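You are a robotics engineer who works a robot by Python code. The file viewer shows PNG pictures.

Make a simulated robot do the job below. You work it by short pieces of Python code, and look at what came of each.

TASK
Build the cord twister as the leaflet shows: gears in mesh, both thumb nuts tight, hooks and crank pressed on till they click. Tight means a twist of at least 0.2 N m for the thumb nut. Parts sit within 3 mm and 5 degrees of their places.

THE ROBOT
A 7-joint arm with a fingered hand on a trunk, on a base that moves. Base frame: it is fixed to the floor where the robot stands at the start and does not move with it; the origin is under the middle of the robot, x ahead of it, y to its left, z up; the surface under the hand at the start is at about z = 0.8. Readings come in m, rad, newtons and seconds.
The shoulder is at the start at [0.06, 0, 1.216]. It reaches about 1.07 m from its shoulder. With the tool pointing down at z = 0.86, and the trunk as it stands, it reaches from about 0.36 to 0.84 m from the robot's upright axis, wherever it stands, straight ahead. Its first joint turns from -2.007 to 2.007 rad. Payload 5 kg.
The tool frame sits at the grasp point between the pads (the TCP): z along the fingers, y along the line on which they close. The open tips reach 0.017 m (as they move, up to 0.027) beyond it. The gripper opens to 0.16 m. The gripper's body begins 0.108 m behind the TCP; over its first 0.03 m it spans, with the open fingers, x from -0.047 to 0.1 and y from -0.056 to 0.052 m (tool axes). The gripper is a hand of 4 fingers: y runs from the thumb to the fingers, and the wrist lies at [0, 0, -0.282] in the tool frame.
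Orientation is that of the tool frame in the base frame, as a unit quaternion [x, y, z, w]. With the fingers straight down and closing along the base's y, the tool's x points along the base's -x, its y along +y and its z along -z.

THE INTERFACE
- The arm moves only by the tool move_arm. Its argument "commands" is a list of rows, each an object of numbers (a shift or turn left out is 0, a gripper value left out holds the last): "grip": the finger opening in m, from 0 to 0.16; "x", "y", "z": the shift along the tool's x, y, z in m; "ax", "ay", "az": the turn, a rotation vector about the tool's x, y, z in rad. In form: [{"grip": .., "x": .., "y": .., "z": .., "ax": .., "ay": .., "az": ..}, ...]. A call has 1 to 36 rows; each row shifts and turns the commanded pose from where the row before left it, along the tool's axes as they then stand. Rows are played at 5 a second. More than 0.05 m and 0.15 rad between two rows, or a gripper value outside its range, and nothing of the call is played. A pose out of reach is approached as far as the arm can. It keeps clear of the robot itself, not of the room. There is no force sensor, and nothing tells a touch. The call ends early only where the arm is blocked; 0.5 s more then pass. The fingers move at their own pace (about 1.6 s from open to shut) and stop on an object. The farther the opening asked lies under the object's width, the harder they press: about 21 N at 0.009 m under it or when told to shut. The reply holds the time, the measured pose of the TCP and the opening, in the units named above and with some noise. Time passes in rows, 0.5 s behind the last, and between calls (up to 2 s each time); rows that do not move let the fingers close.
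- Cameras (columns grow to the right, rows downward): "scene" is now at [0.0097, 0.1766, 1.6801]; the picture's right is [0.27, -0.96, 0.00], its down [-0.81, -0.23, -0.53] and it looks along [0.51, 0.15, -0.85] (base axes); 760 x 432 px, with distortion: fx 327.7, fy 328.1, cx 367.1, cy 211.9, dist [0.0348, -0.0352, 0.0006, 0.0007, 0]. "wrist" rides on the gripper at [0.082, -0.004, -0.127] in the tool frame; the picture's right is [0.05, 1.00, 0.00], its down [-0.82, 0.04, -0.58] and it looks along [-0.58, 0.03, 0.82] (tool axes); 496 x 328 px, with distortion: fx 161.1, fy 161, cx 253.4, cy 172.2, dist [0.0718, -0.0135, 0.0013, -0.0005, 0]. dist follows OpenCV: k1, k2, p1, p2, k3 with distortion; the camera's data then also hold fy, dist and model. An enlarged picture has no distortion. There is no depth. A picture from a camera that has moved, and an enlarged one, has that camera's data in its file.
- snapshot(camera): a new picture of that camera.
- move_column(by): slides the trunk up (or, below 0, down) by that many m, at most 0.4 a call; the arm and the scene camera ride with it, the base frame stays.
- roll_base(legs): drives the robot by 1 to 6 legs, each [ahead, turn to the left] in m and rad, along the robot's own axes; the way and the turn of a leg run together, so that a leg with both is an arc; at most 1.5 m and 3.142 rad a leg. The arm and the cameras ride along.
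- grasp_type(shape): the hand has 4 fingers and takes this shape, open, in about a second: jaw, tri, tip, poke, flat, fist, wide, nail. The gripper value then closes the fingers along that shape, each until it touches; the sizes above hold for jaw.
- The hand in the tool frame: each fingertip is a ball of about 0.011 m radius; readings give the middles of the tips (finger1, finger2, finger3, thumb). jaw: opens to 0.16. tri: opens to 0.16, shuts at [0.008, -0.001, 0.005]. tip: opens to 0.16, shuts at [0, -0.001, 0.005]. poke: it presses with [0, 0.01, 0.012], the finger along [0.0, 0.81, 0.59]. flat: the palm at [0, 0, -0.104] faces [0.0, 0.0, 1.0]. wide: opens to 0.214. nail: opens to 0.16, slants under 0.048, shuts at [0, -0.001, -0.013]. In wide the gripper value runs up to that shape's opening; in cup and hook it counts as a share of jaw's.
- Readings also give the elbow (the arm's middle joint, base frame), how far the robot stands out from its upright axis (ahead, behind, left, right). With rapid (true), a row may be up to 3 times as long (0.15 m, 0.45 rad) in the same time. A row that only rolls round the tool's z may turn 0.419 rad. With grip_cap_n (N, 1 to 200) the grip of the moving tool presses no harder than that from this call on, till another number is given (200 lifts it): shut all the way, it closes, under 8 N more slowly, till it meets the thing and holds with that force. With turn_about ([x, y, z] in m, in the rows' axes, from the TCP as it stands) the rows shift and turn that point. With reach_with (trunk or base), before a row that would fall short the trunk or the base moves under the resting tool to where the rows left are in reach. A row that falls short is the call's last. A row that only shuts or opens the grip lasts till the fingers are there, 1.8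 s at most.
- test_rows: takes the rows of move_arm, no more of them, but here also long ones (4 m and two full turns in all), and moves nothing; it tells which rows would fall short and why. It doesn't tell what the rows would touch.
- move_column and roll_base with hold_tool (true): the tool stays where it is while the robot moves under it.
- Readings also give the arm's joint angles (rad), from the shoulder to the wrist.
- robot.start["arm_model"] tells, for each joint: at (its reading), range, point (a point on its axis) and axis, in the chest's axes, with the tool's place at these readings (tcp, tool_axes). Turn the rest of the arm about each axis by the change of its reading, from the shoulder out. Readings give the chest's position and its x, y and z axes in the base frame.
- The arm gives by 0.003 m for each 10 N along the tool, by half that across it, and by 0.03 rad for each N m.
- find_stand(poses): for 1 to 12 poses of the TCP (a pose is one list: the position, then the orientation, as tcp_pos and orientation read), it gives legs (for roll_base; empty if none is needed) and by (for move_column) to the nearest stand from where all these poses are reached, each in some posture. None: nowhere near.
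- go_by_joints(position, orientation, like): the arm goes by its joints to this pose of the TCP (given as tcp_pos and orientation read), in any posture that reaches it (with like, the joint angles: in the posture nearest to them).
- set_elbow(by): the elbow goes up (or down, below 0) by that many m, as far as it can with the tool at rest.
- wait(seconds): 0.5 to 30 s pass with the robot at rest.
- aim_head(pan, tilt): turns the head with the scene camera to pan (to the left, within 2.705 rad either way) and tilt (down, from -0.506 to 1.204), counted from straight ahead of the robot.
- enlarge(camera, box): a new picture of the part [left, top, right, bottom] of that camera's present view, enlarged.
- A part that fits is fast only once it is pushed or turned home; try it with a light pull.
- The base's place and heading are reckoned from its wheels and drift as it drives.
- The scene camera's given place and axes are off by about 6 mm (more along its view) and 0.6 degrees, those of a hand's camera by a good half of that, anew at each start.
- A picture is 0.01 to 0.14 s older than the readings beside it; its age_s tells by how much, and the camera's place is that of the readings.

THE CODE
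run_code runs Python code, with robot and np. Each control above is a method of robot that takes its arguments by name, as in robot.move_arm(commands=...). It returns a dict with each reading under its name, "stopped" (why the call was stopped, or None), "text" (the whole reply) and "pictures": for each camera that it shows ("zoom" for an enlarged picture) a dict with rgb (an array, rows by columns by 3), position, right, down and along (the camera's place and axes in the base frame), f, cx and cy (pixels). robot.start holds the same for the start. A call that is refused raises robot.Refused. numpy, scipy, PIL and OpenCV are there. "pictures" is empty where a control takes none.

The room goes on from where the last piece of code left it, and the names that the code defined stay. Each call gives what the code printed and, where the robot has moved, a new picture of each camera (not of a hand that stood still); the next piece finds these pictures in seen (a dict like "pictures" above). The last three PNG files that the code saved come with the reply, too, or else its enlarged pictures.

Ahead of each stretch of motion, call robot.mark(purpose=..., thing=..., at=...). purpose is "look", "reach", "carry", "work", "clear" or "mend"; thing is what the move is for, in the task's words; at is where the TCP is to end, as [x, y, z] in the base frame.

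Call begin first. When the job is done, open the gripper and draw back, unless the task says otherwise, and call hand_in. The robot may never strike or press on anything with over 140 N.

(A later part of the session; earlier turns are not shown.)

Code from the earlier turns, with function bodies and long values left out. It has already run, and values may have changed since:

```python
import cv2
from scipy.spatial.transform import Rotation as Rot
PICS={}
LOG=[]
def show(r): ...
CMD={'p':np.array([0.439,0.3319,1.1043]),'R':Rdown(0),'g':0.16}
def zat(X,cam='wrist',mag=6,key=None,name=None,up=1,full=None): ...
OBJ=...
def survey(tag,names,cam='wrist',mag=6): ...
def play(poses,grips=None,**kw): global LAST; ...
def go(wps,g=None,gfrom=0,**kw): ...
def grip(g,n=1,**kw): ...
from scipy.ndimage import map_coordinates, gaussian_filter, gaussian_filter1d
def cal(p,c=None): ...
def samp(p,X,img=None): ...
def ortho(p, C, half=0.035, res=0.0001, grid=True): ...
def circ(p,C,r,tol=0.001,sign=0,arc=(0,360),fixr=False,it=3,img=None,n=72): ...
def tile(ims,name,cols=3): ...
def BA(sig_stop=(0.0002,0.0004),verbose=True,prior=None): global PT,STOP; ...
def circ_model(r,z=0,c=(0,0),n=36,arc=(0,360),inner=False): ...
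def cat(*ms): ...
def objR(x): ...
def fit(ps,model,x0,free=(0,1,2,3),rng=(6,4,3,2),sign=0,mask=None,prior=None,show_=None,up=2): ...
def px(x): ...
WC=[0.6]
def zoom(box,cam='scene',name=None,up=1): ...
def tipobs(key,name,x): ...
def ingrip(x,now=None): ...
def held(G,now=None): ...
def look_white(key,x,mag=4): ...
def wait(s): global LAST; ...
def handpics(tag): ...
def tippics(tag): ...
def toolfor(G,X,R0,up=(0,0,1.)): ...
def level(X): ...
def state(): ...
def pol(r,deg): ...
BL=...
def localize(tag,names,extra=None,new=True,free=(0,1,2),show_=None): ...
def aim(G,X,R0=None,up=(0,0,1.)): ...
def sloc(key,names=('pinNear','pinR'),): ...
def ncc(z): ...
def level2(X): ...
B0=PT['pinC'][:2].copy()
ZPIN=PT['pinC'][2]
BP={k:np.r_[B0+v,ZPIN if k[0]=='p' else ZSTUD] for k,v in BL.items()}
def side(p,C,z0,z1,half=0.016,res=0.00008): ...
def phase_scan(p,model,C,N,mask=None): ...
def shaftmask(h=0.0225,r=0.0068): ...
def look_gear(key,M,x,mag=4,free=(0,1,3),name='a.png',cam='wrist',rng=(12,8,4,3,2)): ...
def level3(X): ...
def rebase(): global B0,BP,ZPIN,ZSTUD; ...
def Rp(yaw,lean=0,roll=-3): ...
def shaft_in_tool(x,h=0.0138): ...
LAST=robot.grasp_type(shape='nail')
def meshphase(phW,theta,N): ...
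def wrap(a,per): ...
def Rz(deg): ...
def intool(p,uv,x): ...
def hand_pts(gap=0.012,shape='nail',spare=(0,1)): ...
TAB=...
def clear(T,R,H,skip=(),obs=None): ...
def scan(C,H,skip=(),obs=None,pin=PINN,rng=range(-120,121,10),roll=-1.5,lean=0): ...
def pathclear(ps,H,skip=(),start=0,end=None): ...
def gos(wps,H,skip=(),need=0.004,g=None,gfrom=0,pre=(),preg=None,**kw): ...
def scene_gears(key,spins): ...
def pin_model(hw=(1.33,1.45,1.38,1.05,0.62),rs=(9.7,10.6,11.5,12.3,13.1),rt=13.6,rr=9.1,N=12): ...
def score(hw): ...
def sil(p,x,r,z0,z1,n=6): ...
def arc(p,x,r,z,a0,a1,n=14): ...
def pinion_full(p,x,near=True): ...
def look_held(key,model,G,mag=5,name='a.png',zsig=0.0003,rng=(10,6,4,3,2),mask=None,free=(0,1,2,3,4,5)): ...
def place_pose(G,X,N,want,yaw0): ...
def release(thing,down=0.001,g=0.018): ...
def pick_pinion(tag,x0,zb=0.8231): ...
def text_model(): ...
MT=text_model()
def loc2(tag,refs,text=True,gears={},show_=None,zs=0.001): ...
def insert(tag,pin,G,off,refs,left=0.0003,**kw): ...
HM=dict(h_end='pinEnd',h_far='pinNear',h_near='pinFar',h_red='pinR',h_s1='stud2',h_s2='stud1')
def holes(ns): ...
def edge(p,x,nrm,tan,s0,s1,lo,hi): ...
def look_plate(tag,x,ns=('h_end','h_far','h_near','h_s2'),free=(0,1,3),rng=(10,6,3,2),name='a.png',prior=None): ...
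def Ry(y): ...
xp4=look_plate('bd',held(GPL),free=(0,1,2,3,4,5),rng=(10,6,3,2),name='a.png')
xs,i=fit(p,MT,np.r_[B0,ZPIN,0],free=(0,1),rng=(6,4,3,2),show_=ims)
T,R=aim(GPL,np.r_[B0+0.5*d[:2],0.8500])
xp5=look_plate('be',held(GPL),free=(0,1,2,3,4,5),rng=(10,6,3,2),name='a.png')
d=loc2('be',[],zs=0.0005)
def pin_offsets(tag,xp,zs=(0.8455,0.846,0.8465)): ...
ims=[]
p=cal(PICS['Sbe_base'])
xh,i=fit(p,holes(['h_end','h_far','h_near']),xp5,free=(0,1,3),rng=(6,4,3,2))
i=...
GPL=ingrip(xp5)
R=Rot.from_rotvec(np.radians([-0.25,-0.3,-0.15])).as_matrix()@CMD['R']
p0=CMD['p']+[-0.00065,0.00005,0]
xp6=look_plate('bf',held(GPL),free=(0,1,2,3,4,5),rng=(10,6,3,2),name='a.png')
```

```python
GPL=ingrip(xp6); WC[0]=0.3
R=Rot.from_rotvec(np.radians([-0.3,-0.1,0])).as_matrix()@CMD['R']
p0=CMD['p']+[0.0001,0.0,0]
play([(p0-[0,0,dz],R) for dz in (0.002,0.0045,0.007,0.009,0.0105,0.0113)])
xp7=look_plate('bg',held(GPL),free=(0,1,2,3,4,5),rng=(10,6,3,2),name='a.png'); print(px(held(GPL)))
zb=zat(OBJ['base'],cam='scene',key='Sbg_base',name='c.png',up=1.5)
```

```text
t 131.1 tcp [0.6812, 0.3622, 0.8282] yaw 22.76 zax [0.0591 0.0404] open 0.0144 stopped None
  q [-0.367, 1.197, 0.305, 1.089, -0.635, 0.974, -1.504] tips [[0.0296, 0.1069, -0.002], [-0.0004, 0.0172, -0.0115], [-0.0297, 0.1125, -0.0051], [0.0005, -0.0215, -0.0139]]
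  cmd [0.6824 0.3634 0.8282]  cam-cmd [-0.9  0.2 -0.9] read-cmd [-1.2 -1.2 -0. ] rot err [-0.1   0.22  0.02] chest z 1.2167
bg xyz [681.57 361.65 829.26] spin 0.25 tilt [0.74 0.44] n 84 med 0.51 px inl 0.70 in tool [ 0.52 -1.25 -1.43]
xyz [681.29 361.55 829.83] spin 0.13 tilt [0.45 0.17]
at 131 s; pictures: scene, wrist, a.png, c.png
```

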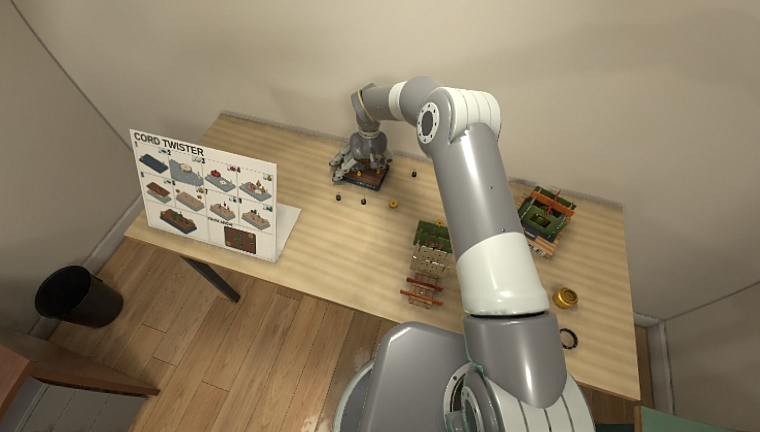

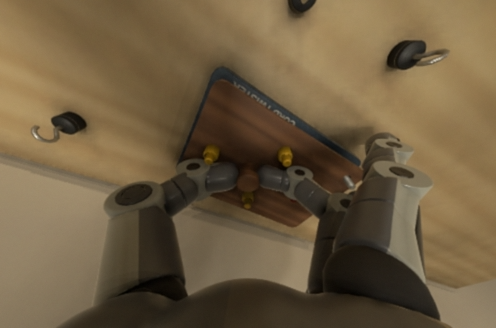

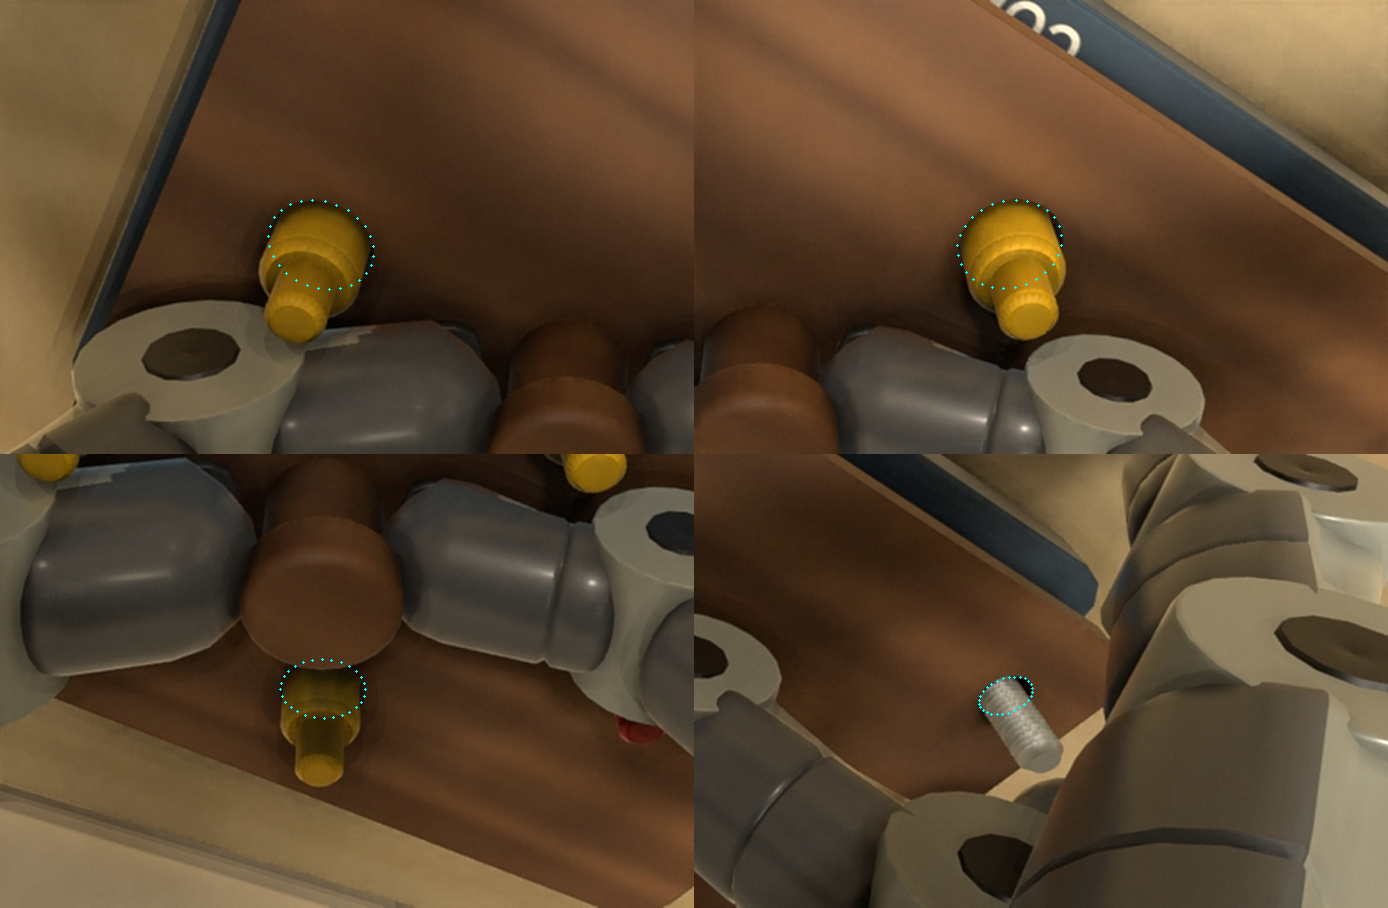

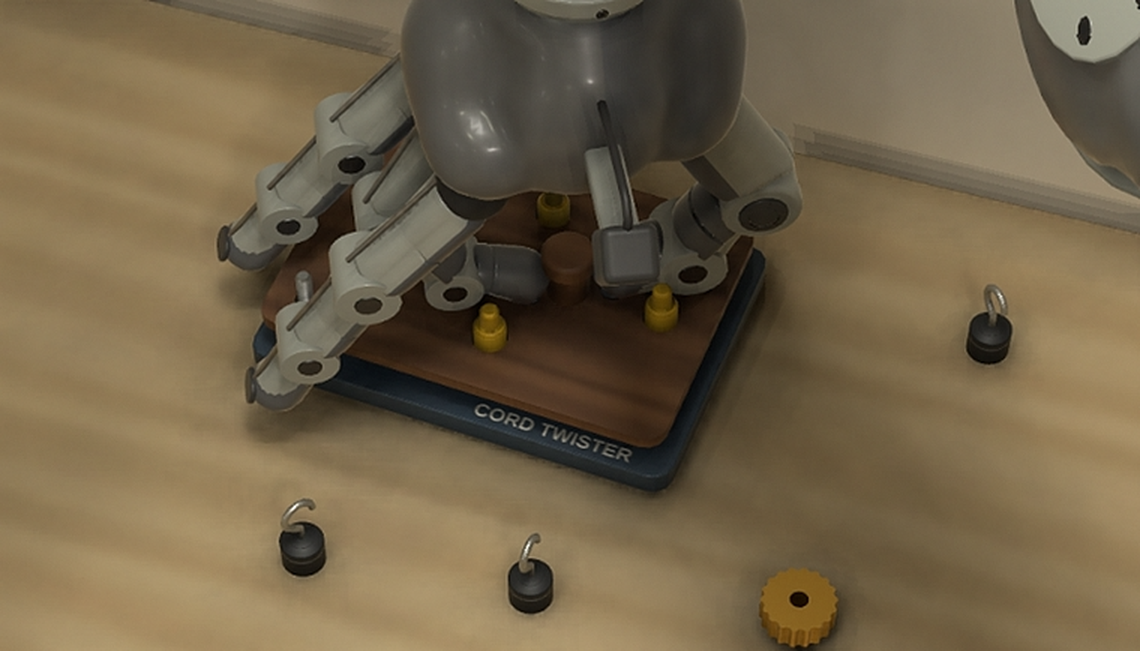

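```python
ims=[]
for b in ([165,178,215,218],[200,186,250,230],[235,192,285,236]):
    z=zoom(b); ims.append(z['rgb'])
print([i.shape for i in ims])
from PIL import Image
def sv(im,name,up=1): Image.fromarray(cv2.resize(im,None,fx=up,fy=up,interpolation=cv2.INTER_CUBIC)).save(name)
z=zoom([165,175,285,243]); sv(z['rgb'],'a.png',2)
z=zoom([150,198,276,268]); sv(z['rgb'],'b.png',2)
full=robot.snapshot(camera='wrist')['pictures']['wrist']
zs=[zat(OBJ[n],key='Wbg_'+n,full=full) for n in ('hook1','hook3')]+[zat(OBJ[n],cam='scene',key='Sbg_'+n) for n in ('nut1',)]
tile([cv2.resize(np.clip(z['rgb']*1.6,0,255).astype(np.uint8),(744,492),interpolation=cv2.INTER_CUBIC) for z in zs],'c.png',2)
```

```text
[(434, 760, 3), (434, 760, 3), (434, 760, 3)]
at 131 s; pictures: a.png, b.png, c.png
```

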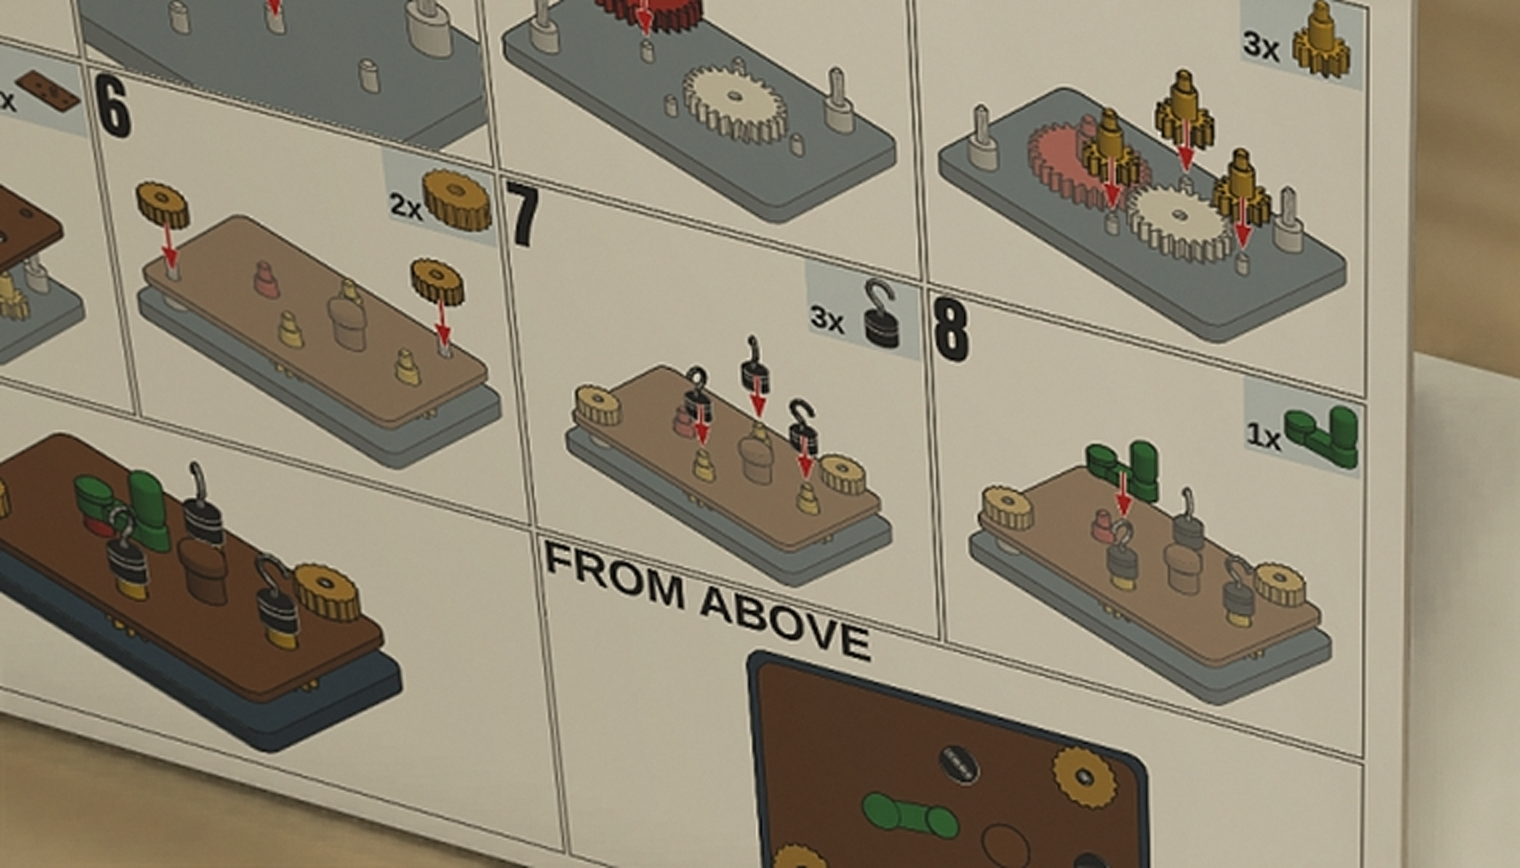

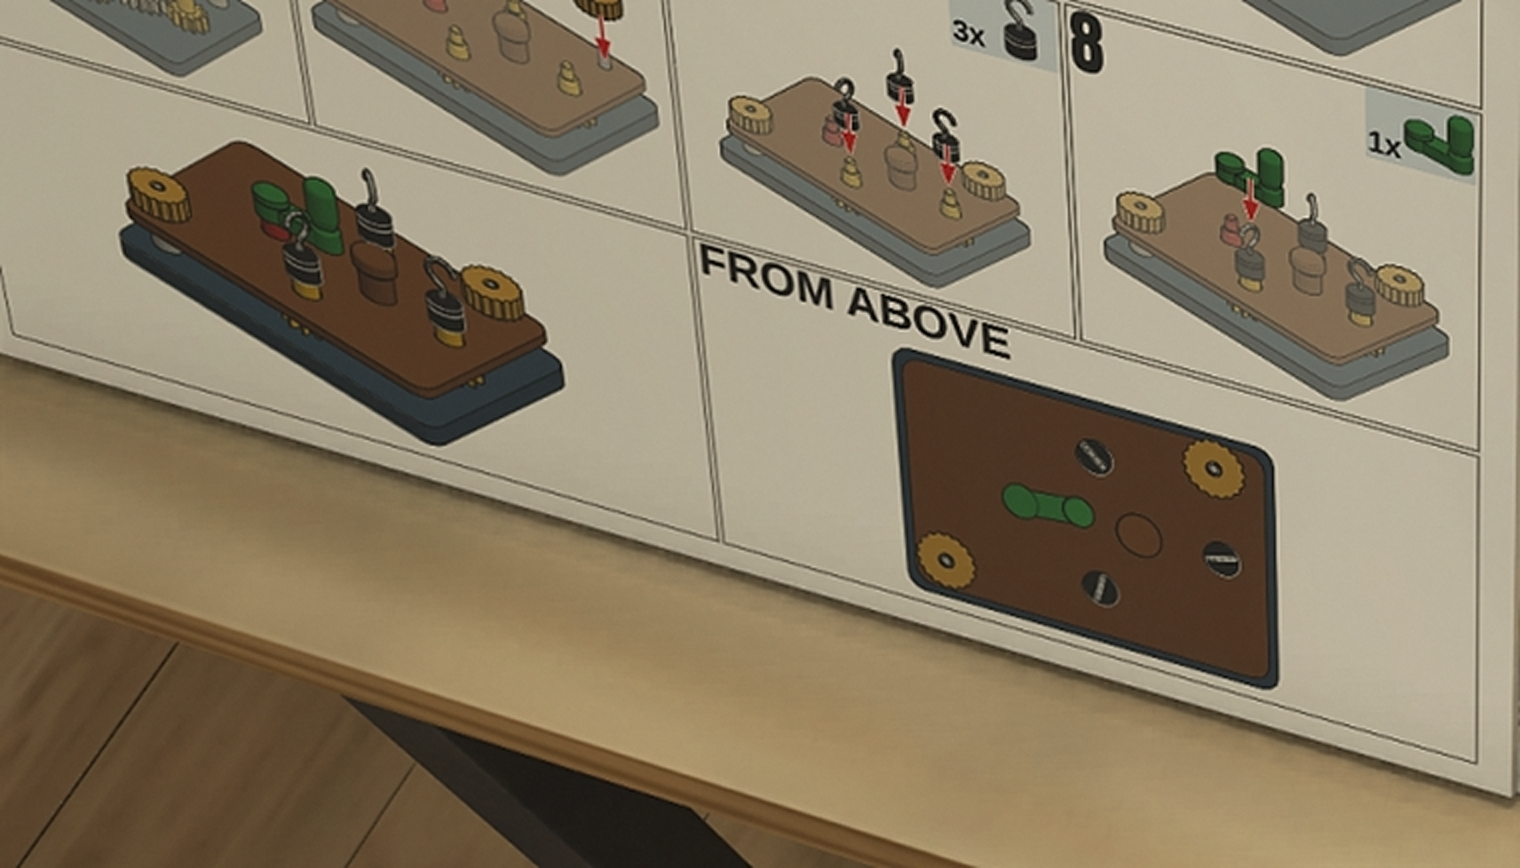

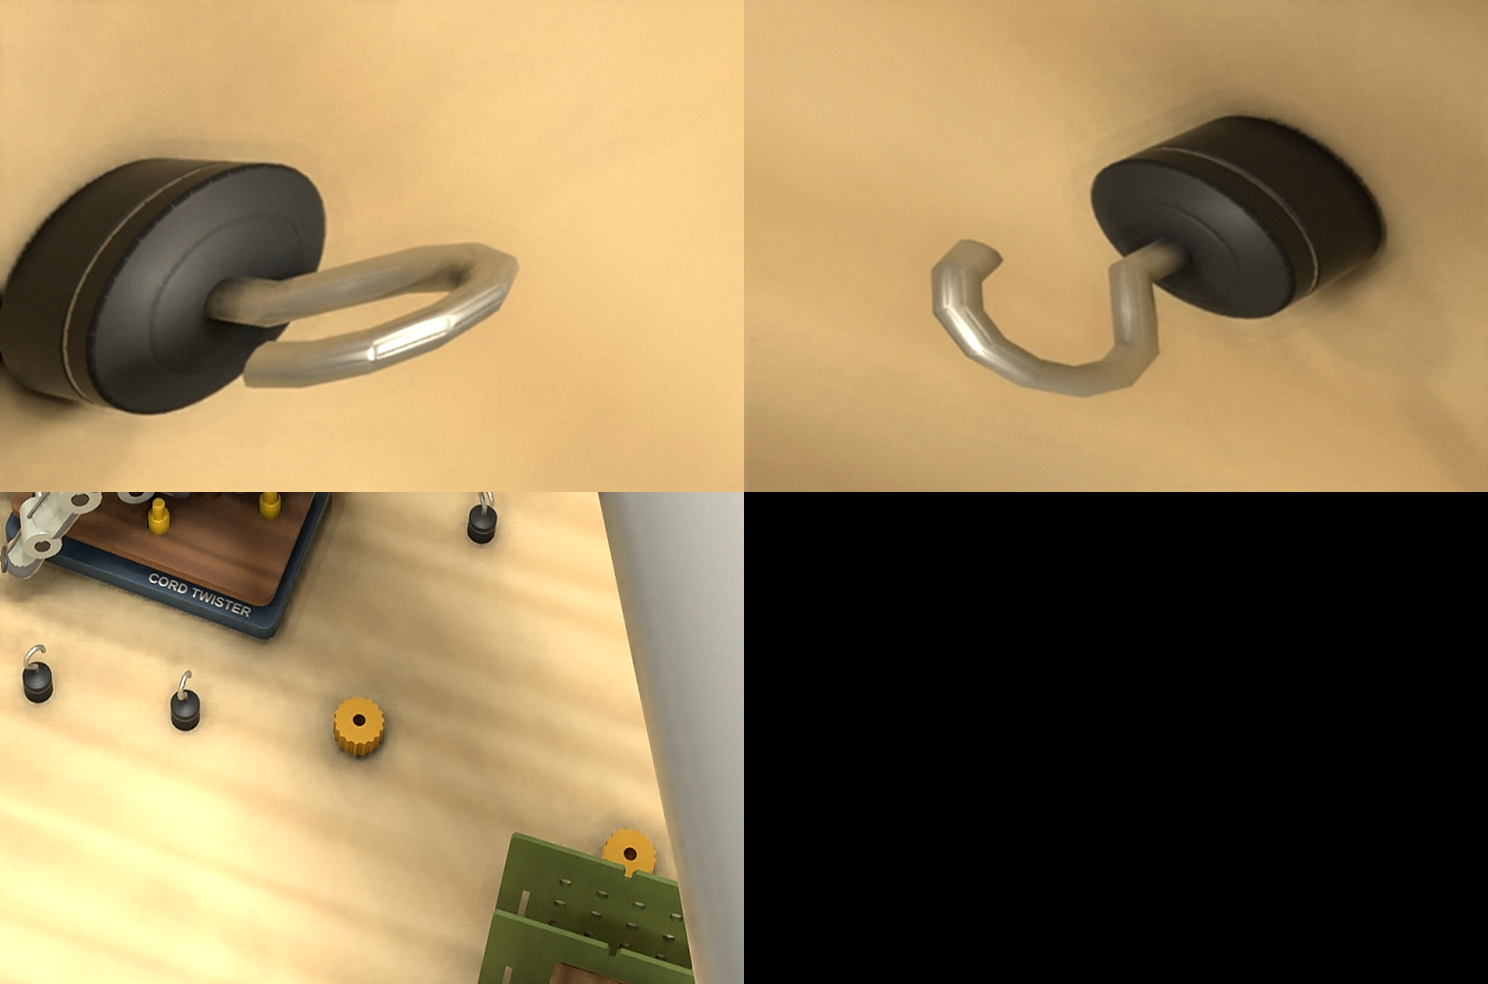

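```python
print(LAST["joints allow a turn about the tool's z of"],LAST['joint angles'])
print([ (j['range']) for j in robot.start['arm_model']['joints']] if 'joints' in robot.start['arm_model'] else robot.start['arm_model'])
seenk=set()
for r in LOG:
    key=(r['shape'],round(r['opening'],3),round(r['fingertips'][0][1],3))
    if key in seenk: continue
    seenk.add(key); print(r['t'],r['shape'],r['opening'],r['fingertips'])
print(robot.test_rows(commands=[{'az':0.4,'x':0.0005}])['text'])
try: print(robot.test_rows(commands=[{'az':0.4}],turn_about=[0,-0.001,0])['text'])
except Exception as e: print(e)
```

```text
[5.411, -1.571] [-0.367, 1.197, 0.305, 1.089, -0.635, 0.974, -1.504]
{'at': [-0.40945, 0.32795, 0.36722, 1.85302, -0.45448, 1.15576, -1.05016], 'range': [[-1.95477, 1.95477], [-0.31416, 2.70526], [-2.56563, 2.56563], [0.03491, 2.56563], [-2.86234, 2.86234], [-2.86234, 2.86234], [-3.00197, 3.00197]], 'point': [[0.06, -0.0002, -0.0999], [0.06, -0.0002, 0.0001], [0.0942, 0.0147, 0.1099], [0.2007, 0.0763, 0.3545], [0.2895, 0.1665, 0.3176], [0.439, 0.3318, 0.17], [0.439, 0.3318, 0.1]], 'axis': [[0.0, 0.0002, -1.0], [-0.3981, 0.9173, 0.0001], [0.2954, 0.1281, 0.9467], [-0.6834, 0.7209, 0.1157], [0.5589, 0.6185, -0.5523], [-0.4307, 0.7514, -0.5], [0.0001, 0.0003, -1.0]], 'slides': [False, False, False, False, False, False, False], 'tcp': [0.439, 0.3319, -0.1117], 'tool_axes': [[-1.0, -0.0001, -0.0001], [-0.0001, 1.0, 0.0003], [0.0001, 0.0003, -1.0]]}
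0.9 tip 0.1599 [[0.0303, 0.1241, -0.0135], [0.0001, 0.0896, 0.0065], [-0.0292, 0.1244, -0.0139], [-0.0004, -0.0933, 0.0043]]
2.8 tip 0.078 [[0.0301, 0.1225, -0.0127], [0.0001, 0.0446, 0.0059], [-0.0299, 0.1224, -0.0126], [0.0001, -0.0552, 0.005]]
5.1 tip 0.0753 [[0.0306, 0.1252, -0.0138], [0.0001, 0.0477, 0.0056], [-0.0304, 0.125, -0.015], [0.0001, -0.0507, 0.0037]]
6.7 tip 0.0659 [[0.0298, 0.1217, -0.0126], [0.0003, 0.0427, 0.0068], [-0.0304, 0.122, -0.013], [-0.0003, -0.0452, 0.0037]]
8.3 tip 0.0443 [[0.0299, 0.1158, -0.0081], [-0.0001, 0.0326, 0.0062], [-0.0299, 0.1168, -0.0075], [-0.0007, -0.0349, 0.0043]]
9.6 tip 0.0213 [[0.03, 0.1238, -0.0142], [-0.0003, 0.0211, 0.0066], [-0.0289, 0.1252, -0.0154], [0.0002, -0.025, 0.0034]]
11.3 tip 0.0632 [[0.0301, 0.1256, -0.0159], [-0.0006, 0.0432, 0.0072], [-0.0289, 0.1252, -0.0154], [0.0005, -0.045, 0.0049]]
13.5 tip 0.0545 [[0.0301, 0.1256, -0.0159], [0.0001, 0.0385, 0.0062], [-0.0289, 0.1252, -0.0154], [0.0001, -0.0396, 0.0035]]
14.5 tip 0.0461 [[0.0301, 0.1182, -0.009], [0.0001, 0.0336, 0.0056], [-0.0302, 0.1179, -0.0095], [-0.0004, -0.0338, 0.0044]]
15.4 tip 0.0396 [[0.0301, 0.1057, -0.0006], [0.0, 0.029, 0.0058], [-0.0302, 0.1122, -0.0045], [0.0, -0.03, 0.0037]]
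16.7 tip 0.0593 [[0.0295, 0.1243, -0.0153], [0.0002, 0.0399, 0.0059], [-0.0296, 0.1223, -0.0122], [0.0001, -0.0423, 0.004]]
17.6 nail 0.1594 [[0.0295, 0.1243, -0.0153], [0.0001, 0.0886, 0.0068], [-0.0302, 0.125, -0.0155], [0.0001, -0.0903, 0.0051]]
20.3 nail 0.057 [[0.0304, 0.1212, -0.0109], [0.0, 0.0383, -0.0058], [-0.0303, 0.1215, -0.0107], [-0.0001, -0.0412, -0.0061]]
22.4 nail 0.0527 [[0.0303, 0.1235, -0.0155], [-0.0004, 0.0369, -0.0077], [-0.0305, 0.1248, -0.0156], [-0.0001, -0.0386, -0.0099]]
23.7 nail 0.0472 [[0.0293, 0.1166, -0.0076], [-0.0005, 0.0328, -0.0107], [-0.0301, 0.1164, -0.0087], [-0.0007, -0.0363, -0.0138]]
24.5 nail 0.0471 [[0.0307, 0.1112, -0.004], [-0.0005, 0.0328, -0.0107], [-0.0296, 0.1109, -0.0035], [0.0004, -0.0361, -0.0138]]
35.1 nail 0.0557 [[0.0305, 0.124, -0.0143], [0.0002, 0.0399, -0.0056], [-0.0301, 0.1219, -0.0129], [0.0007, -0.0398, -0.0081]]
38.3 tip 0.0433 [[0.0305, 0.124, -0.0143], [0.0004, 0.0276, 0.0054], [-0.0303, 0.1252, -0.0149], [-0.0005, -0.0392, 0.0043]]
39.9 tip 0.0264 [[0.0305, 0.1177, -0.0078], [-0.0007, 0.0219, 0.006], [-0.03, 0.1179, -0.0096], [-0.0001, -0.0257, 0.0041]]
40.6 tip 0.0178 [[0.0292, 0.1201, -0.0117], [-0.0006, 0.0165, 0.0066], [-0.0293, 0.1186, -0.0108], [-0.0006, -0.0242, 0.0042]]
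41.9 tip 0.0114 [[0.03, 0.1191, -0.0094], [-0.0007, 0.003, 0.0017], [-0.0304, 0.116, -0.0081], [0.0002, -0.0189, 0.0028]]
42.7 tip 0.024 [[0.0295, 0.1235, -0.0138], [0.0002, 0.0222, 0.0067], [-0.0297, 0.1217, -0.012], [0.0003, -0.0252, 0.0036]]
44.3 tip 0.0237 [[0.0303, 0.1222, -0.0136], [0.0002, 0.0222, 0.0067], [-0.0297, 0.1217, -0.012], [0.0, -0.0246, 0.0039]]
46.2 tip 0.013 [[0.0303, 0.103, 0.0011], [0.0009, 0.0136, 0.0046], [-0.0305, 0.1049, -0.0006], [0.0003, -0.0167, 0.0027]]
47.1 tip 0.0108 [[0.0303, 0.1051, -0.0013], [0.0003, 0.0107, 0.0052], [-0.0297, 0.1125, -0.0049], [-0.0005, -0.0158, 0.0033]]
47.9 tip 0.017 [[0.0297, 0.1243, -0.0145], [0.0, 0.0183, 0.0055], [-0.03, 0.124, -0.0146], [-0.0003, -0.0201, 0.0043]]
51.0 tip 0.0158 [[0.0297, 0.1243, -0.0145], [0.0, 0.0183, 0.0055], [-0.0296, 0.1252, -0.0149], [-0.0004, -0.0197, 0.0038]]
55.6 nail 0.0167 [[0.0302, 0.125, -0.0154], [-0.0003, 0.0175, -0.0122], [-0.0298, 0.1214, -0.0112], [0.0005, -0.0202, -0.0135]]
59.1 nail 0.0179 [[0.0302, 0.125, -0.0154], [0.0005, 0.0194, -0.0122], [-0.03, 0.1224, -0.0127], [0.0001, -0.0213, -0.0153]]
60.6 nail 0.0093 [[0.0312, 0.1133, -0.0056], [-0.0007, 0.0147, -0.0116], [-0.0303, 0.1167, -0.0076], [0.0002, -0.0179, -0.015]]
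61.4 nail 0.0085 [[0.0302, 0.1111, -0.0036], [-0.0007, 0.0147, -0.0116], [-0.0298, 0.1117, -0.0039], [0.0002, -0.0182, -0.0135]]
64.5 nail 0.0084 [[0.0302, 0.1111, -0.0036], [-0.0007, 0.0147, -0.0116], [-0.0298, 0.1117, -0.0039], [0.0002, -0.0182, -0.0135]]
67.9 nail 0.0187 [[0.0302, 0.1234, -0.014], [0.0003, 0.0196, -0.0121], [-0.0302, 0.1193, -0.009], [-0.0005, -0.0221, -0.0136]]
71.6 nail 0.0186 [[0.0305, 0.1243, -0.0151], [0.0003, 0.0196, -0.0121], [-0.0295, 0.124, -0.0148], [-0.0005, -0.0221, -0.0136]]
74.5 nail 0.0086 [[0.0296, 0.1142, -0.0068], [0.0007, 0.0139, -0.0116], [-0.0304, 0.1138, -0.0057], [-0.0003, -0.018, -0.0134]]
82.8 nail 0.0176 [[0.0298, 0.1237, -0.0141], [-0.0001, 0.0191, -0.012], [-0.0302, 0.1229, -0.014], [-0.0002, -0.0217, -0.014]]
89.9 nail 0.0086 [[0.0308, 0.1124, -0.0046], [0.0003, 0.0147, -0.0115], [-0.0295, 0.1121, -0.0052], [-0.0002, -0.0177, -0.0146]]
90.8 nail 0.0086 [[0.0297, 0.1101, -0.0039], [0.0003, 0.0147, -0.0115], [-0.0299, 0.1115, -0.004], [-0.0002, -0.0177, -0.0146]]
97.3 nail 0.0193 [[0.0295, 0.1212, -0.0114], [-0.0006, 0.0202, -0.0119], [-0.0302, 0.1231, -0.0128], [-0.0001, -0.0217, -0.0143]]
100.6 nail 0.0193 [[0.0309, 0.1247, -0.0144], [-0.0006, 0.0202, -0.0119], [-0.0302, 0.1231, -0.0128], [-0.0001, -0.0217, -0.0143]]
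103.6 nail 0.0082 [[0.0298, 0.1126, -0.0048], [-0.0005, 0.014, -0.0109], [-0.0298, 0.1167, -0.0081], [0.0005, -0.0182, -0.015]]
116.4 nail 0.0293 [[0.0306, 0.1243, -0.0146], [-0.0002, 0.0245, -0.0124], [-0.0304, 0.1253, -0.0155], [-0.0003, -0.0284, -0.0145]]
117.8 nail 0.0254 [[0.0301, 0.1252, -0.0147], [0.0002, 0.0225, -0.0113], [-0.0295, 0.1245, -0.0146], [-0.0001, -0.025, -0.0137]]
118.9 nail 0.0158 [[0.0299, 0.1196, -0.0101], [-0.0004, 0.0172, -0.0115], [-0.0302, 0.1182, -0.0089], [-0.0004, -0.0219, -0.015]]
120.2 nail 0.0151 [[0.0298, 0.1088, -0.0036], [-0.0004, 0.0172, -0.0115], [-0.0297, 0.1125, -0.0051], [-0.0004, -0.0219, -0.015]]
128.2 nail 0.0145 [[0.0297, 0.1096, -0.0017], [-0.0004, 0.0172, -0.0115], [-0.0297, 0.1125, -0.0051], [0.0005, -0.0215, -0.0139]]
129.7 nail 0.0145 [[0.0296, 0.1069, -0.002], [-0.0004, 0.0172, -0.0115], [-0.0297, 0.1125, -0.0051], [0.0005, -0.0215, -0.0139]]
131.1 nail 0.0144 [[0.0296, 0.1069, -0.002], [-0.0004, 0.0172, -0.0115], [-0.0297, 0.1125, -0.0051], [0.0005, -0.0215, -0.0139]]
every row is in reach
fingertips at the last pose, as now bent (base frame): [[0.652, 0.471, 0.832], [0.681, 0.379, 0.841], [0.711, 0.475, 0.839], [0.681, 0.341, 0.841]]
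every row is in reach
fingertips at the last pose, as now bent (base frame): [[0.653, 0.471, 0.832], [0.682, 0.38, 0.841], [0.712, 0.476, 0.839], [0.682, 0.341, 0.841]]
at 131 s; pictures: scene, wrist
```

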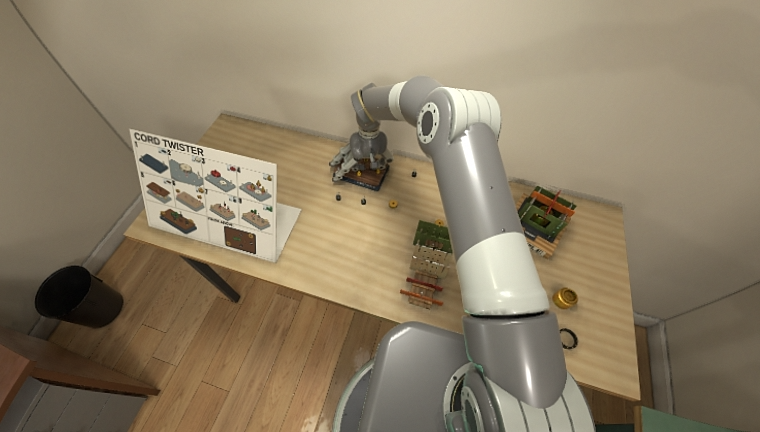

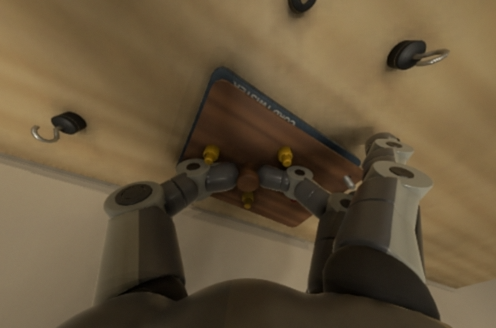

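```python
TAB['knob']=(B0[0],B0[1],0.0098,0.8505)
def jaw_pts(gap):
    g=(gap-0.009)/2*1000
    ch=[[(x,15.5+g,5.7,11),(x,34+g,-12,11.5),(x,55+g*.4,-50,12.5),(x,45,-105,13)] for x in (-30,0,30)]+[[(0,-17.5-g,3.8,13),(0,-34-g,-16,13),(0,-62-g*.4,-51,15),(0,-40,-110,16)]]
    ch.append([(82,-4,-127,18),(90,-4,-135,18)]); ch.append([(0,0,-150,58),(0,0,-282,50)])
    out=[]
    for c in ch:
        c=np.array(c,float)
        for a,b in zip(c[:-1],c[1:]): out+=list(a+np.outer(np.linspace(0,1,7),b-a))
    return np.array(out)/1000
p0,R=CMD['p'].copy(),CMD['R']
robot.mark(purpose='clear',thing='top plate',at=(p0+[0,0,0.06]).tolist())
play([(p0-[0,0,0.0005],R),(p0-[0,0,0.0005],R),(p0+[0,0,0.0005],R),(p0+[0,0,0.003],R)],[None,0.027,0.027,0.027],grip_cap_n=20)
if LAST['opening']>0.023:
    WC[0]=0.5
    go([(p0+[0,0,0.03],R,0.012),(np.array([0.655,0.33,0.895]),Rp(32,0,0),0.03)])
    zb=zat(OBJ['base'],cam='scene',key='Sbh_base',name='c.png',up=1.5)
    survey('Wbh',['stud1','stud2','nut1','hook2','hook1','hook3'])
```

```text
t 133.1 tcp [0.6824, 0.3627, 0.8313] yaw 22.76 zax [0.0591 0.0404] open 0.0272 stopped None
  q [-0.367, 1.192, 0.307, 1.091, -0.635, 0.977, -1.506] tips [[0.0298, 0.1194, -0.0096], [-0.0003, 0.0239, -0.012], [-0.0294, 0.1242, -0.0151], [0.0004, -0.0257, -0.0139]]
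  cmd [0.6824 0.3634 0.8312]  cam-cmd [ 0.   0.4 -1.7] read-cmd [ 0.  -0.7  0.1] rot err [ 0.01  0.19 -0.03] chest z 1.2167
t 134.8 tcp [0.6554, 0.3298, 0.8948] yaw 32.27 zax [0.0019 0.0006] open 0.0273 stopped None
  q [-0.307, 1.035, 0.346, 1.237, -0.667, 1.089, -1.71] tips [[0.0293, 0.1245, -0.0151], [-0.0003, 0.0239, -0.012], [-0.0294, 0.1242, -0.0151], [0.0004, -0.0257, -0.0139]]
  cmd [0.655 0.33  0.895]  cam-cmd [-0.9 -0.8 -1.4] read-cmd [ 0.4 -0.2 -0.2] rot err [-0.09  0.04  0.31] chest z 1.2167
at 135 s; pictures: scene, wrist, c.png
```

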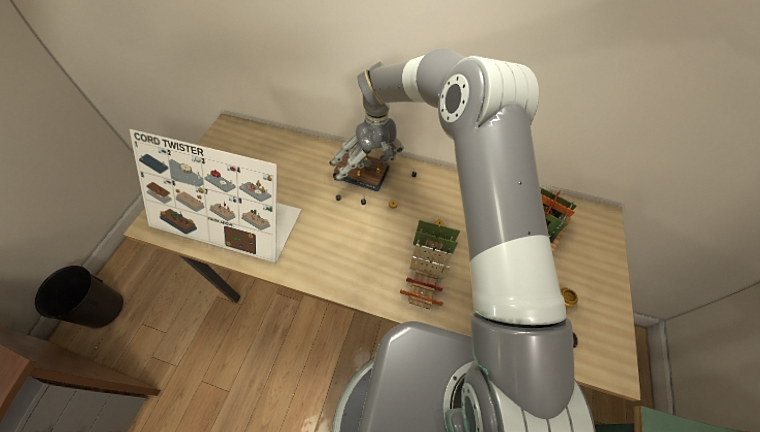

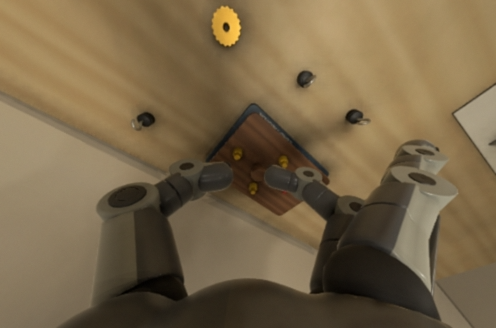

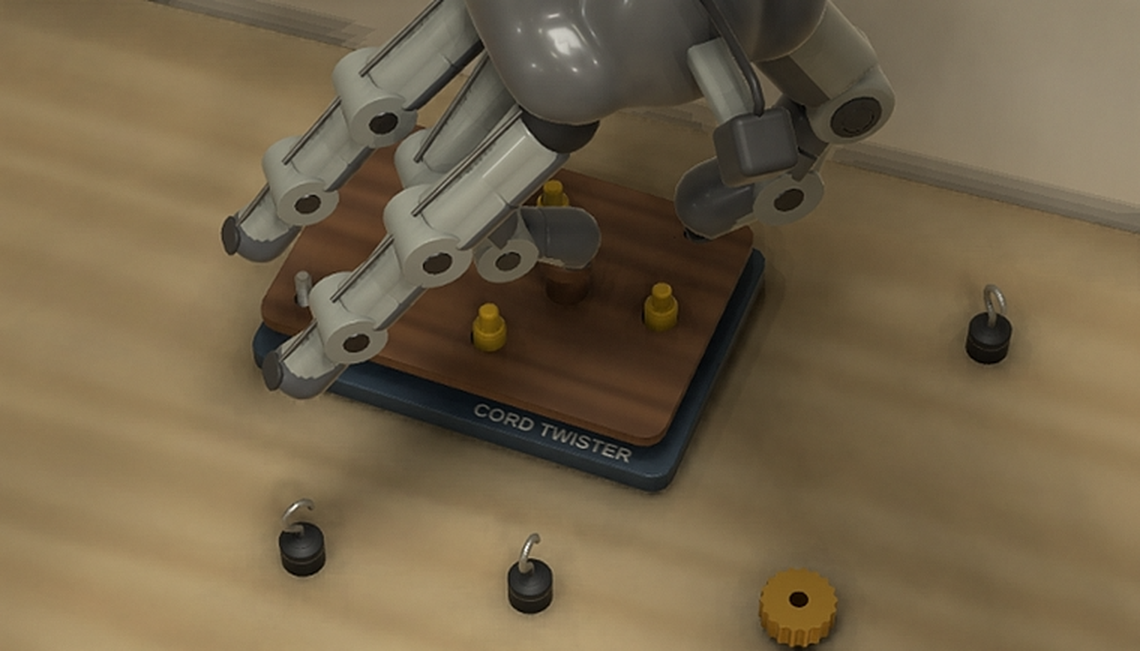

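```python
p=cal(PICS['Wbh_nut1'])
C,r,e=circ(p,PT['nut1'],0.0033,tol=0.0015); print(C,r,e)
im=ortho(p,C,half=0.017,res=0.00004); 
th=np.radians(np.arange(0,360,0.5)); rr=np.arange(0.0105,0.0150,0.00002)
V=samp(p,C+np.stack([np.cos(th),np.sin(th),0*th],1)[:,None]*rr[None,:,None])
g=np.linalg.norm(gaussian_filter1d(V,4,axis=1,order=1,mode='nearest'),axis=2); rho=rr[g.argmax(1)]
F=np.fft.rfft(rho); k_=np.argsort(-np.abs(F[1:]))[:5]+1; print(k_,np.abs(F[k_])/360*1000,rho.mean(),F[1]/360*1000)
N=k_[0] if k_[0]>5 else k_[1]; ph=-np.angle(F[N])/N; print(N,np.degrees(ph))
a=((th-ph)*N/(2*np.pi)+0.5)%1-0.5; prof=[np.median(rho[np.abs(a-c)<0.035]) for c in np.arange(-0.45,0.5,0.05)]; print(np.round(np.array(prof)*1000,2))
tile([im,cv2.resize(np.clip(V,0,255).astype(np.uint8).transpose(1,0,2),im.shape[1::-1])],'a.png',2)
ps_=cal(PICS['Sbh_base']); xs,i=fit(ps_,MT,np.r_[B0,ZPIN,0],free=(0,1,3),rng=(6,4,3,2)); print('scene text',(xs[:2]-B0)*1000,np.degrees(xs[3]),i)
```

```text
[0.5808 0.25   0.8157] 0.0033205932124721464 0.0020459731979002747
[18 54 90  1  2] [0.5661 0.061  0.0197 0.015  0.0138] 0.012964555555555455 (0.007607497164082802-0.012981505960850268j)
18 5.063687388976105
[12.46 12.48 12.56 12.74 12.94 13.14 13.36 13.46 13.46 13.46 13.46 13.46 13.37 13.16 12.96 12.76 12.59 12.48 12.46]
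scene text [0.7697 0.5848] 0.23523148478170952 n 213 med 0.17 px inl 0.92
at 135 s; pictures: a.png
```

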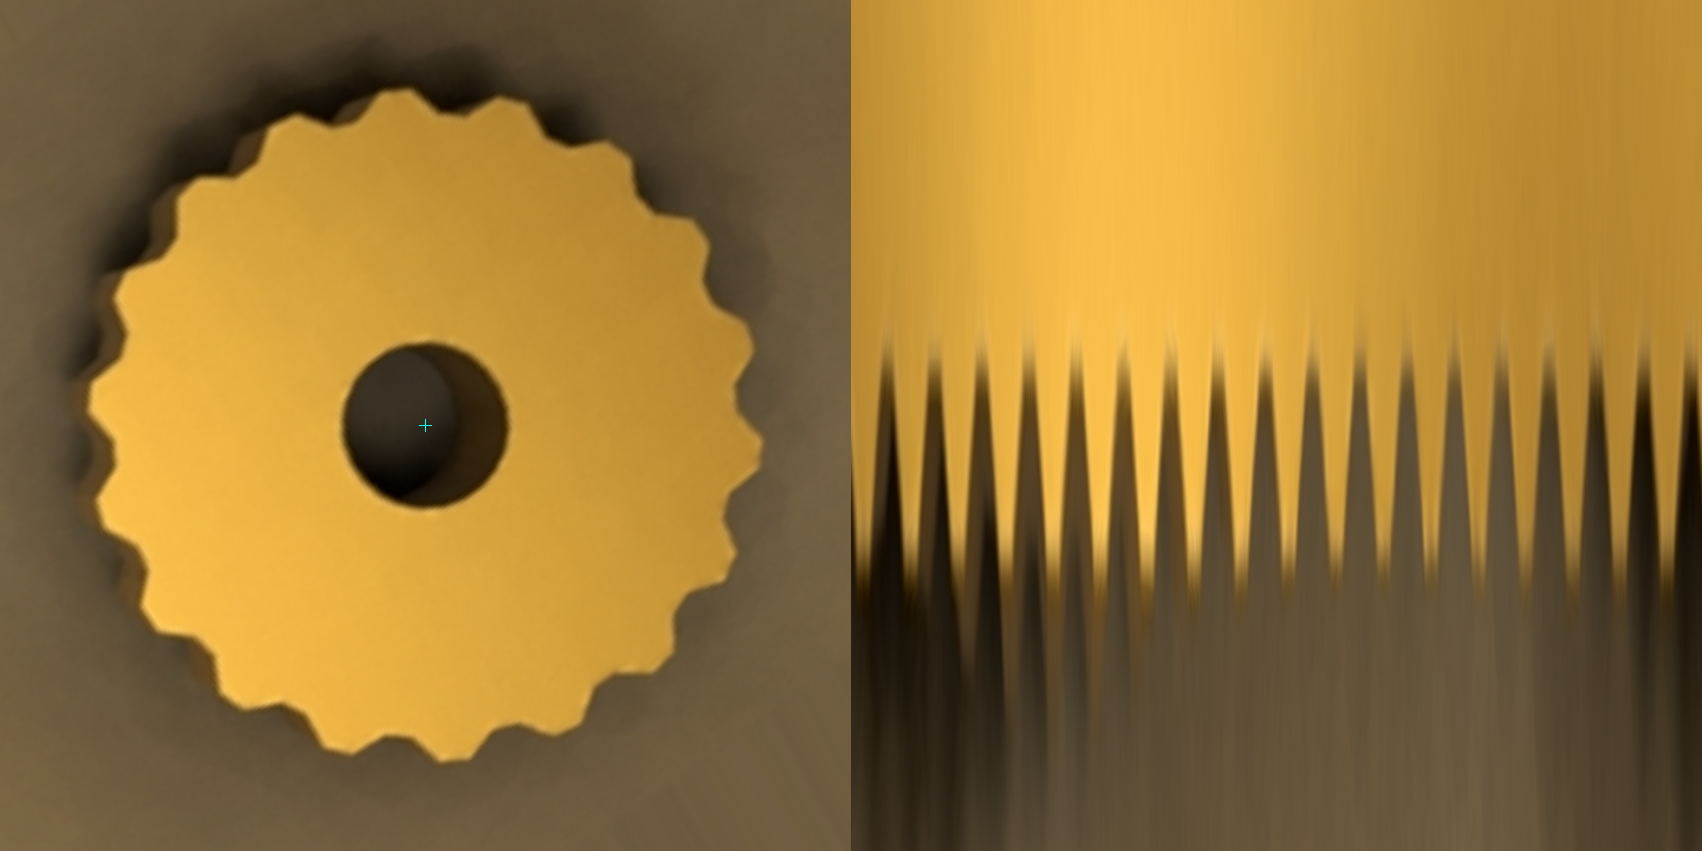

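```python
def nut_model():
    P=[];T=[]
    for k in range(18):
        pts=[(-0.125,13.46),(0.125,13.46),(0.39,12.47),(0.61,12.47),(0.875,13.46)]
        Q=[np.array([np.cos(np.radians((k+a)*20)),np.sin(np.radians((k+a)*20)),0])*r/1000 for a,r in pts]
        for j,(a,b) in enumerate(zip(Q[:-1],Q[1:])):
            for f in ((0.5,) if j%2==0 else (0.35,0.65)):
                P.append(a+(b-a)*f); T.append((b-a)/np.linalg.norm(b-a))
    return cat((np.array(P),np.array(T)),circ_model(0.00331,n=30,inner=True))
MN=nut_model()
xn,i=fit(p,MN,np.r_[C,np.radians(5.06)],free=(0,1,3)); print(px(xn),i)
robot.mark(purpose='reach',thing='thumb nut',at=[0.5808,0.250,0.8185])
LAST=robot.grasp_type(shape='jaw'); show(LAST); CMD['g']=0.16
PINJ=np.array([0,-0.0001,0.0048])
R=Rp(65,0,0); T=np.r_[xn[:2],0.8183]
WC[0]=0.5
gos([(T+[0.012,0.013,0.05],Rp(60,0,0),0.025),(T+[0,0,0.024],R,0.015)],jaw_pts(0.16),skip=('nut1',),g=0.04)
xn2=look_gear('Wbi_nut1',MN,xn,mag=5)
print(px(xn2),ingrip(xn2)[0]*1000)
```

```text
xyz [580.76 250.04 815.68] spin 5.07 tilt [0. 0.] n 138 med 0.10 px inl 1.00
t 135.7 tcp [0.6556, 0.3299, 0.895] yaw 32.16 zax [ 0.0025 -0.0014] open 0.1563 stopped None
  q [-0.309, 1.037, 0.344, 1.234, -0.668, 1.094, -1.71] tips [[0.0301, 0.0922, 0.0058], [-0.0001, 0.0878, 0.007], [-0.03, 0.091, 0.0068], [0.0004, -0.0875, 0.006]]
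clearance 20.8 mm to hook2 at row 3 of 7
t 137.6 tcp [0.5804, 0.2505, 0.8428] yaw 65.00 zax [0.0023 0.0038] open 0.0571 stopped None
  q [-0.131, 0.944, 0.424, 1.662, -0.77, 0.766, -2.046] tips [[0.0304, 0.0333, 0.006], [0.0003, 0.0319, 0.006], [-0.0297, 0.0344, 0.0071], [-0.0008, -0.0474, 0.0038]]
  cmd [0.5808 0.25   0.8423]  cam-cmd [-0.8 -0.4 -0.7] read-cmd [-0.4  0.5  0.5] rot err [ 0.14 -0.06  0.03] chest z 1.2168
Wbi_nut1 xyz [580.46 249.39 815.68] spin 5.02 tilt [0. 0.] n 86 med 0.16 px inl 1.00 in tool [ 0.65 -0.27 26.58]
xyz [580.46 249.39 815.68] spin 5.02 tilt [0. 0.] [ 0.6523 -0.2743 26.5843]
at 138 s; pictures: scene, wrist, a.png
```

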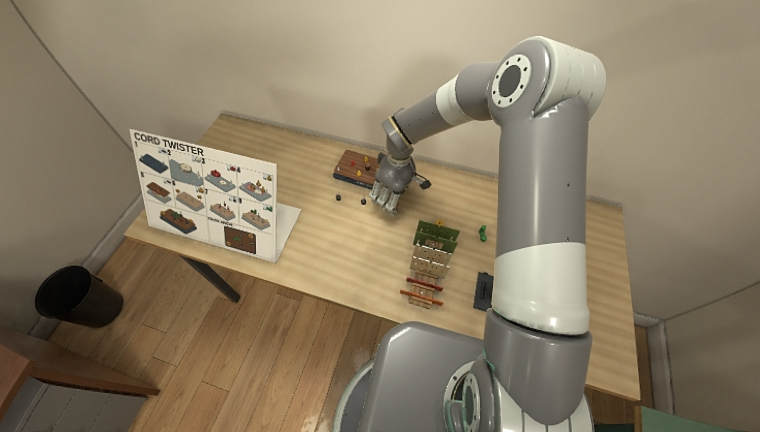

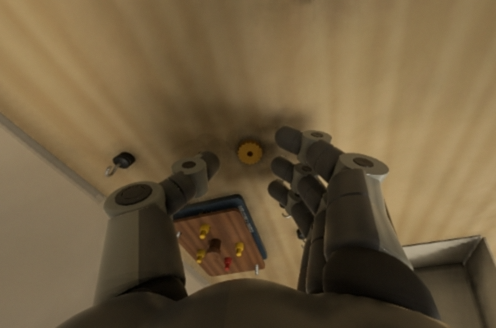

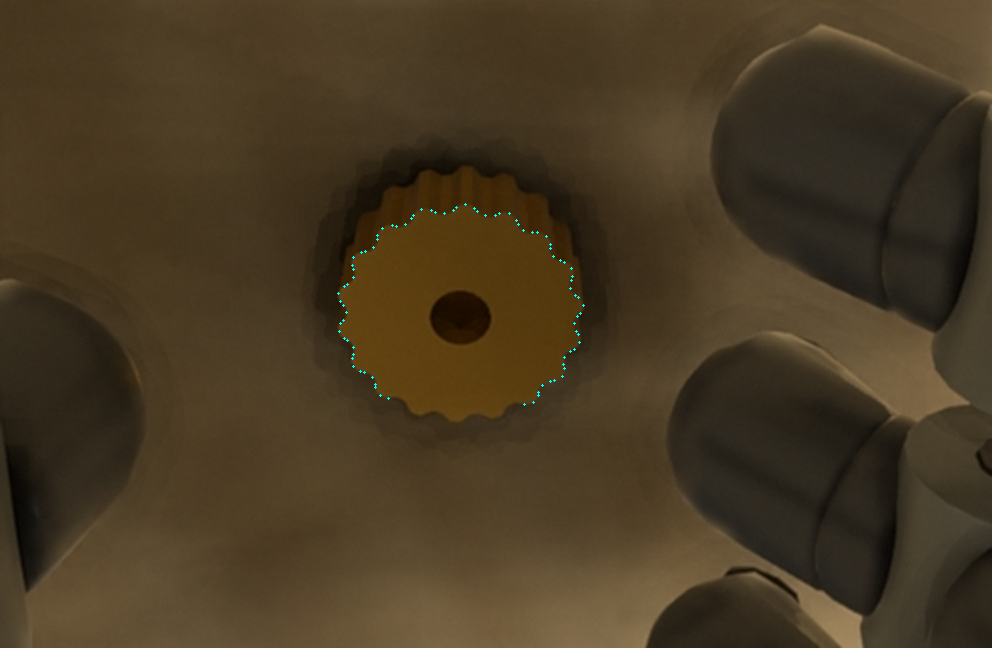

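```python
T=np.r_[CMD['p'][:2]+(CMD['R']@[0.0005,-0.0001,0])[:2],0.8183]; R=CMD['R']
play([(T+[0,0,dz],R) for dz in (0.018,0.011,0.005,0.0015,0.0)],[0.035]*5)
WC[0]=0.3
grip(0.0,n=3,grip_cap_n=3)
xn3=look_gear('Wbj_nut1',MN,xn2,mag=4)
print(px(xn3),ingrip(xn3)[0]*1000)
```

```text
t 139.2 tcp [0.5806, 0.2488, 0.818] yaw 65.00 zax [0.0023 0.0038] open 0.0347 stopped None
  q [-0.141, 0.988, 0.407, 1.648, -0.78, 0.73, -2.023] tips [[0.0303, 0.0283, 0.0056], [0.0001, 0.0284, 0.006], [-0.0299, 0.0275, 0.0061], [-0.0004, -0.0303, 0.004]]
  cmd [0.5806 0.2495 0.8183]  cam-cmd [-1.9 -0.7  0.1] read-cmd [-0.  -0.7 -0.3] rot err [ 0.2  -0.03  0.04] chest z 1.2168
t 140.7 tcp [0.5802, 0.2489, 0.8179] yaw 65.00 zax [0.0023 0.0038] open 0.0175 stopped None
  q [-0.141, 0.99, 0.407, 1.648, -0.78, 0.73, -2.021] tips [[0.03, 0.0098, 0.0058], [0.0005, 0.023, 0.0063], [-0.0302, 0.0094, 0.0059], [0.0, -0.0263, 0.0043]]
  cmd [0.5806 0.2495 0.8183]  cam-cmd [-2.2 -0.6 -0. ] read-cmd [-0.4 -0.6 -0.4] rot err [ 0.19 -0.01  0.01] chest z 1.2168
Wbj_nut1 xyz [580.46 248.83 815.68] spin 6.02 tilt [0. 0.] n 84 med 0.34 px inl 0.86 in tool [-0.05 -0.78  2.48]
xyz [580.46 248.83 815.68] spin 6.02 tilt [0. 0.] [-0.0505 -0.782   2.4762]
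at 141 s; pictures: scene, wrist, a.png
```

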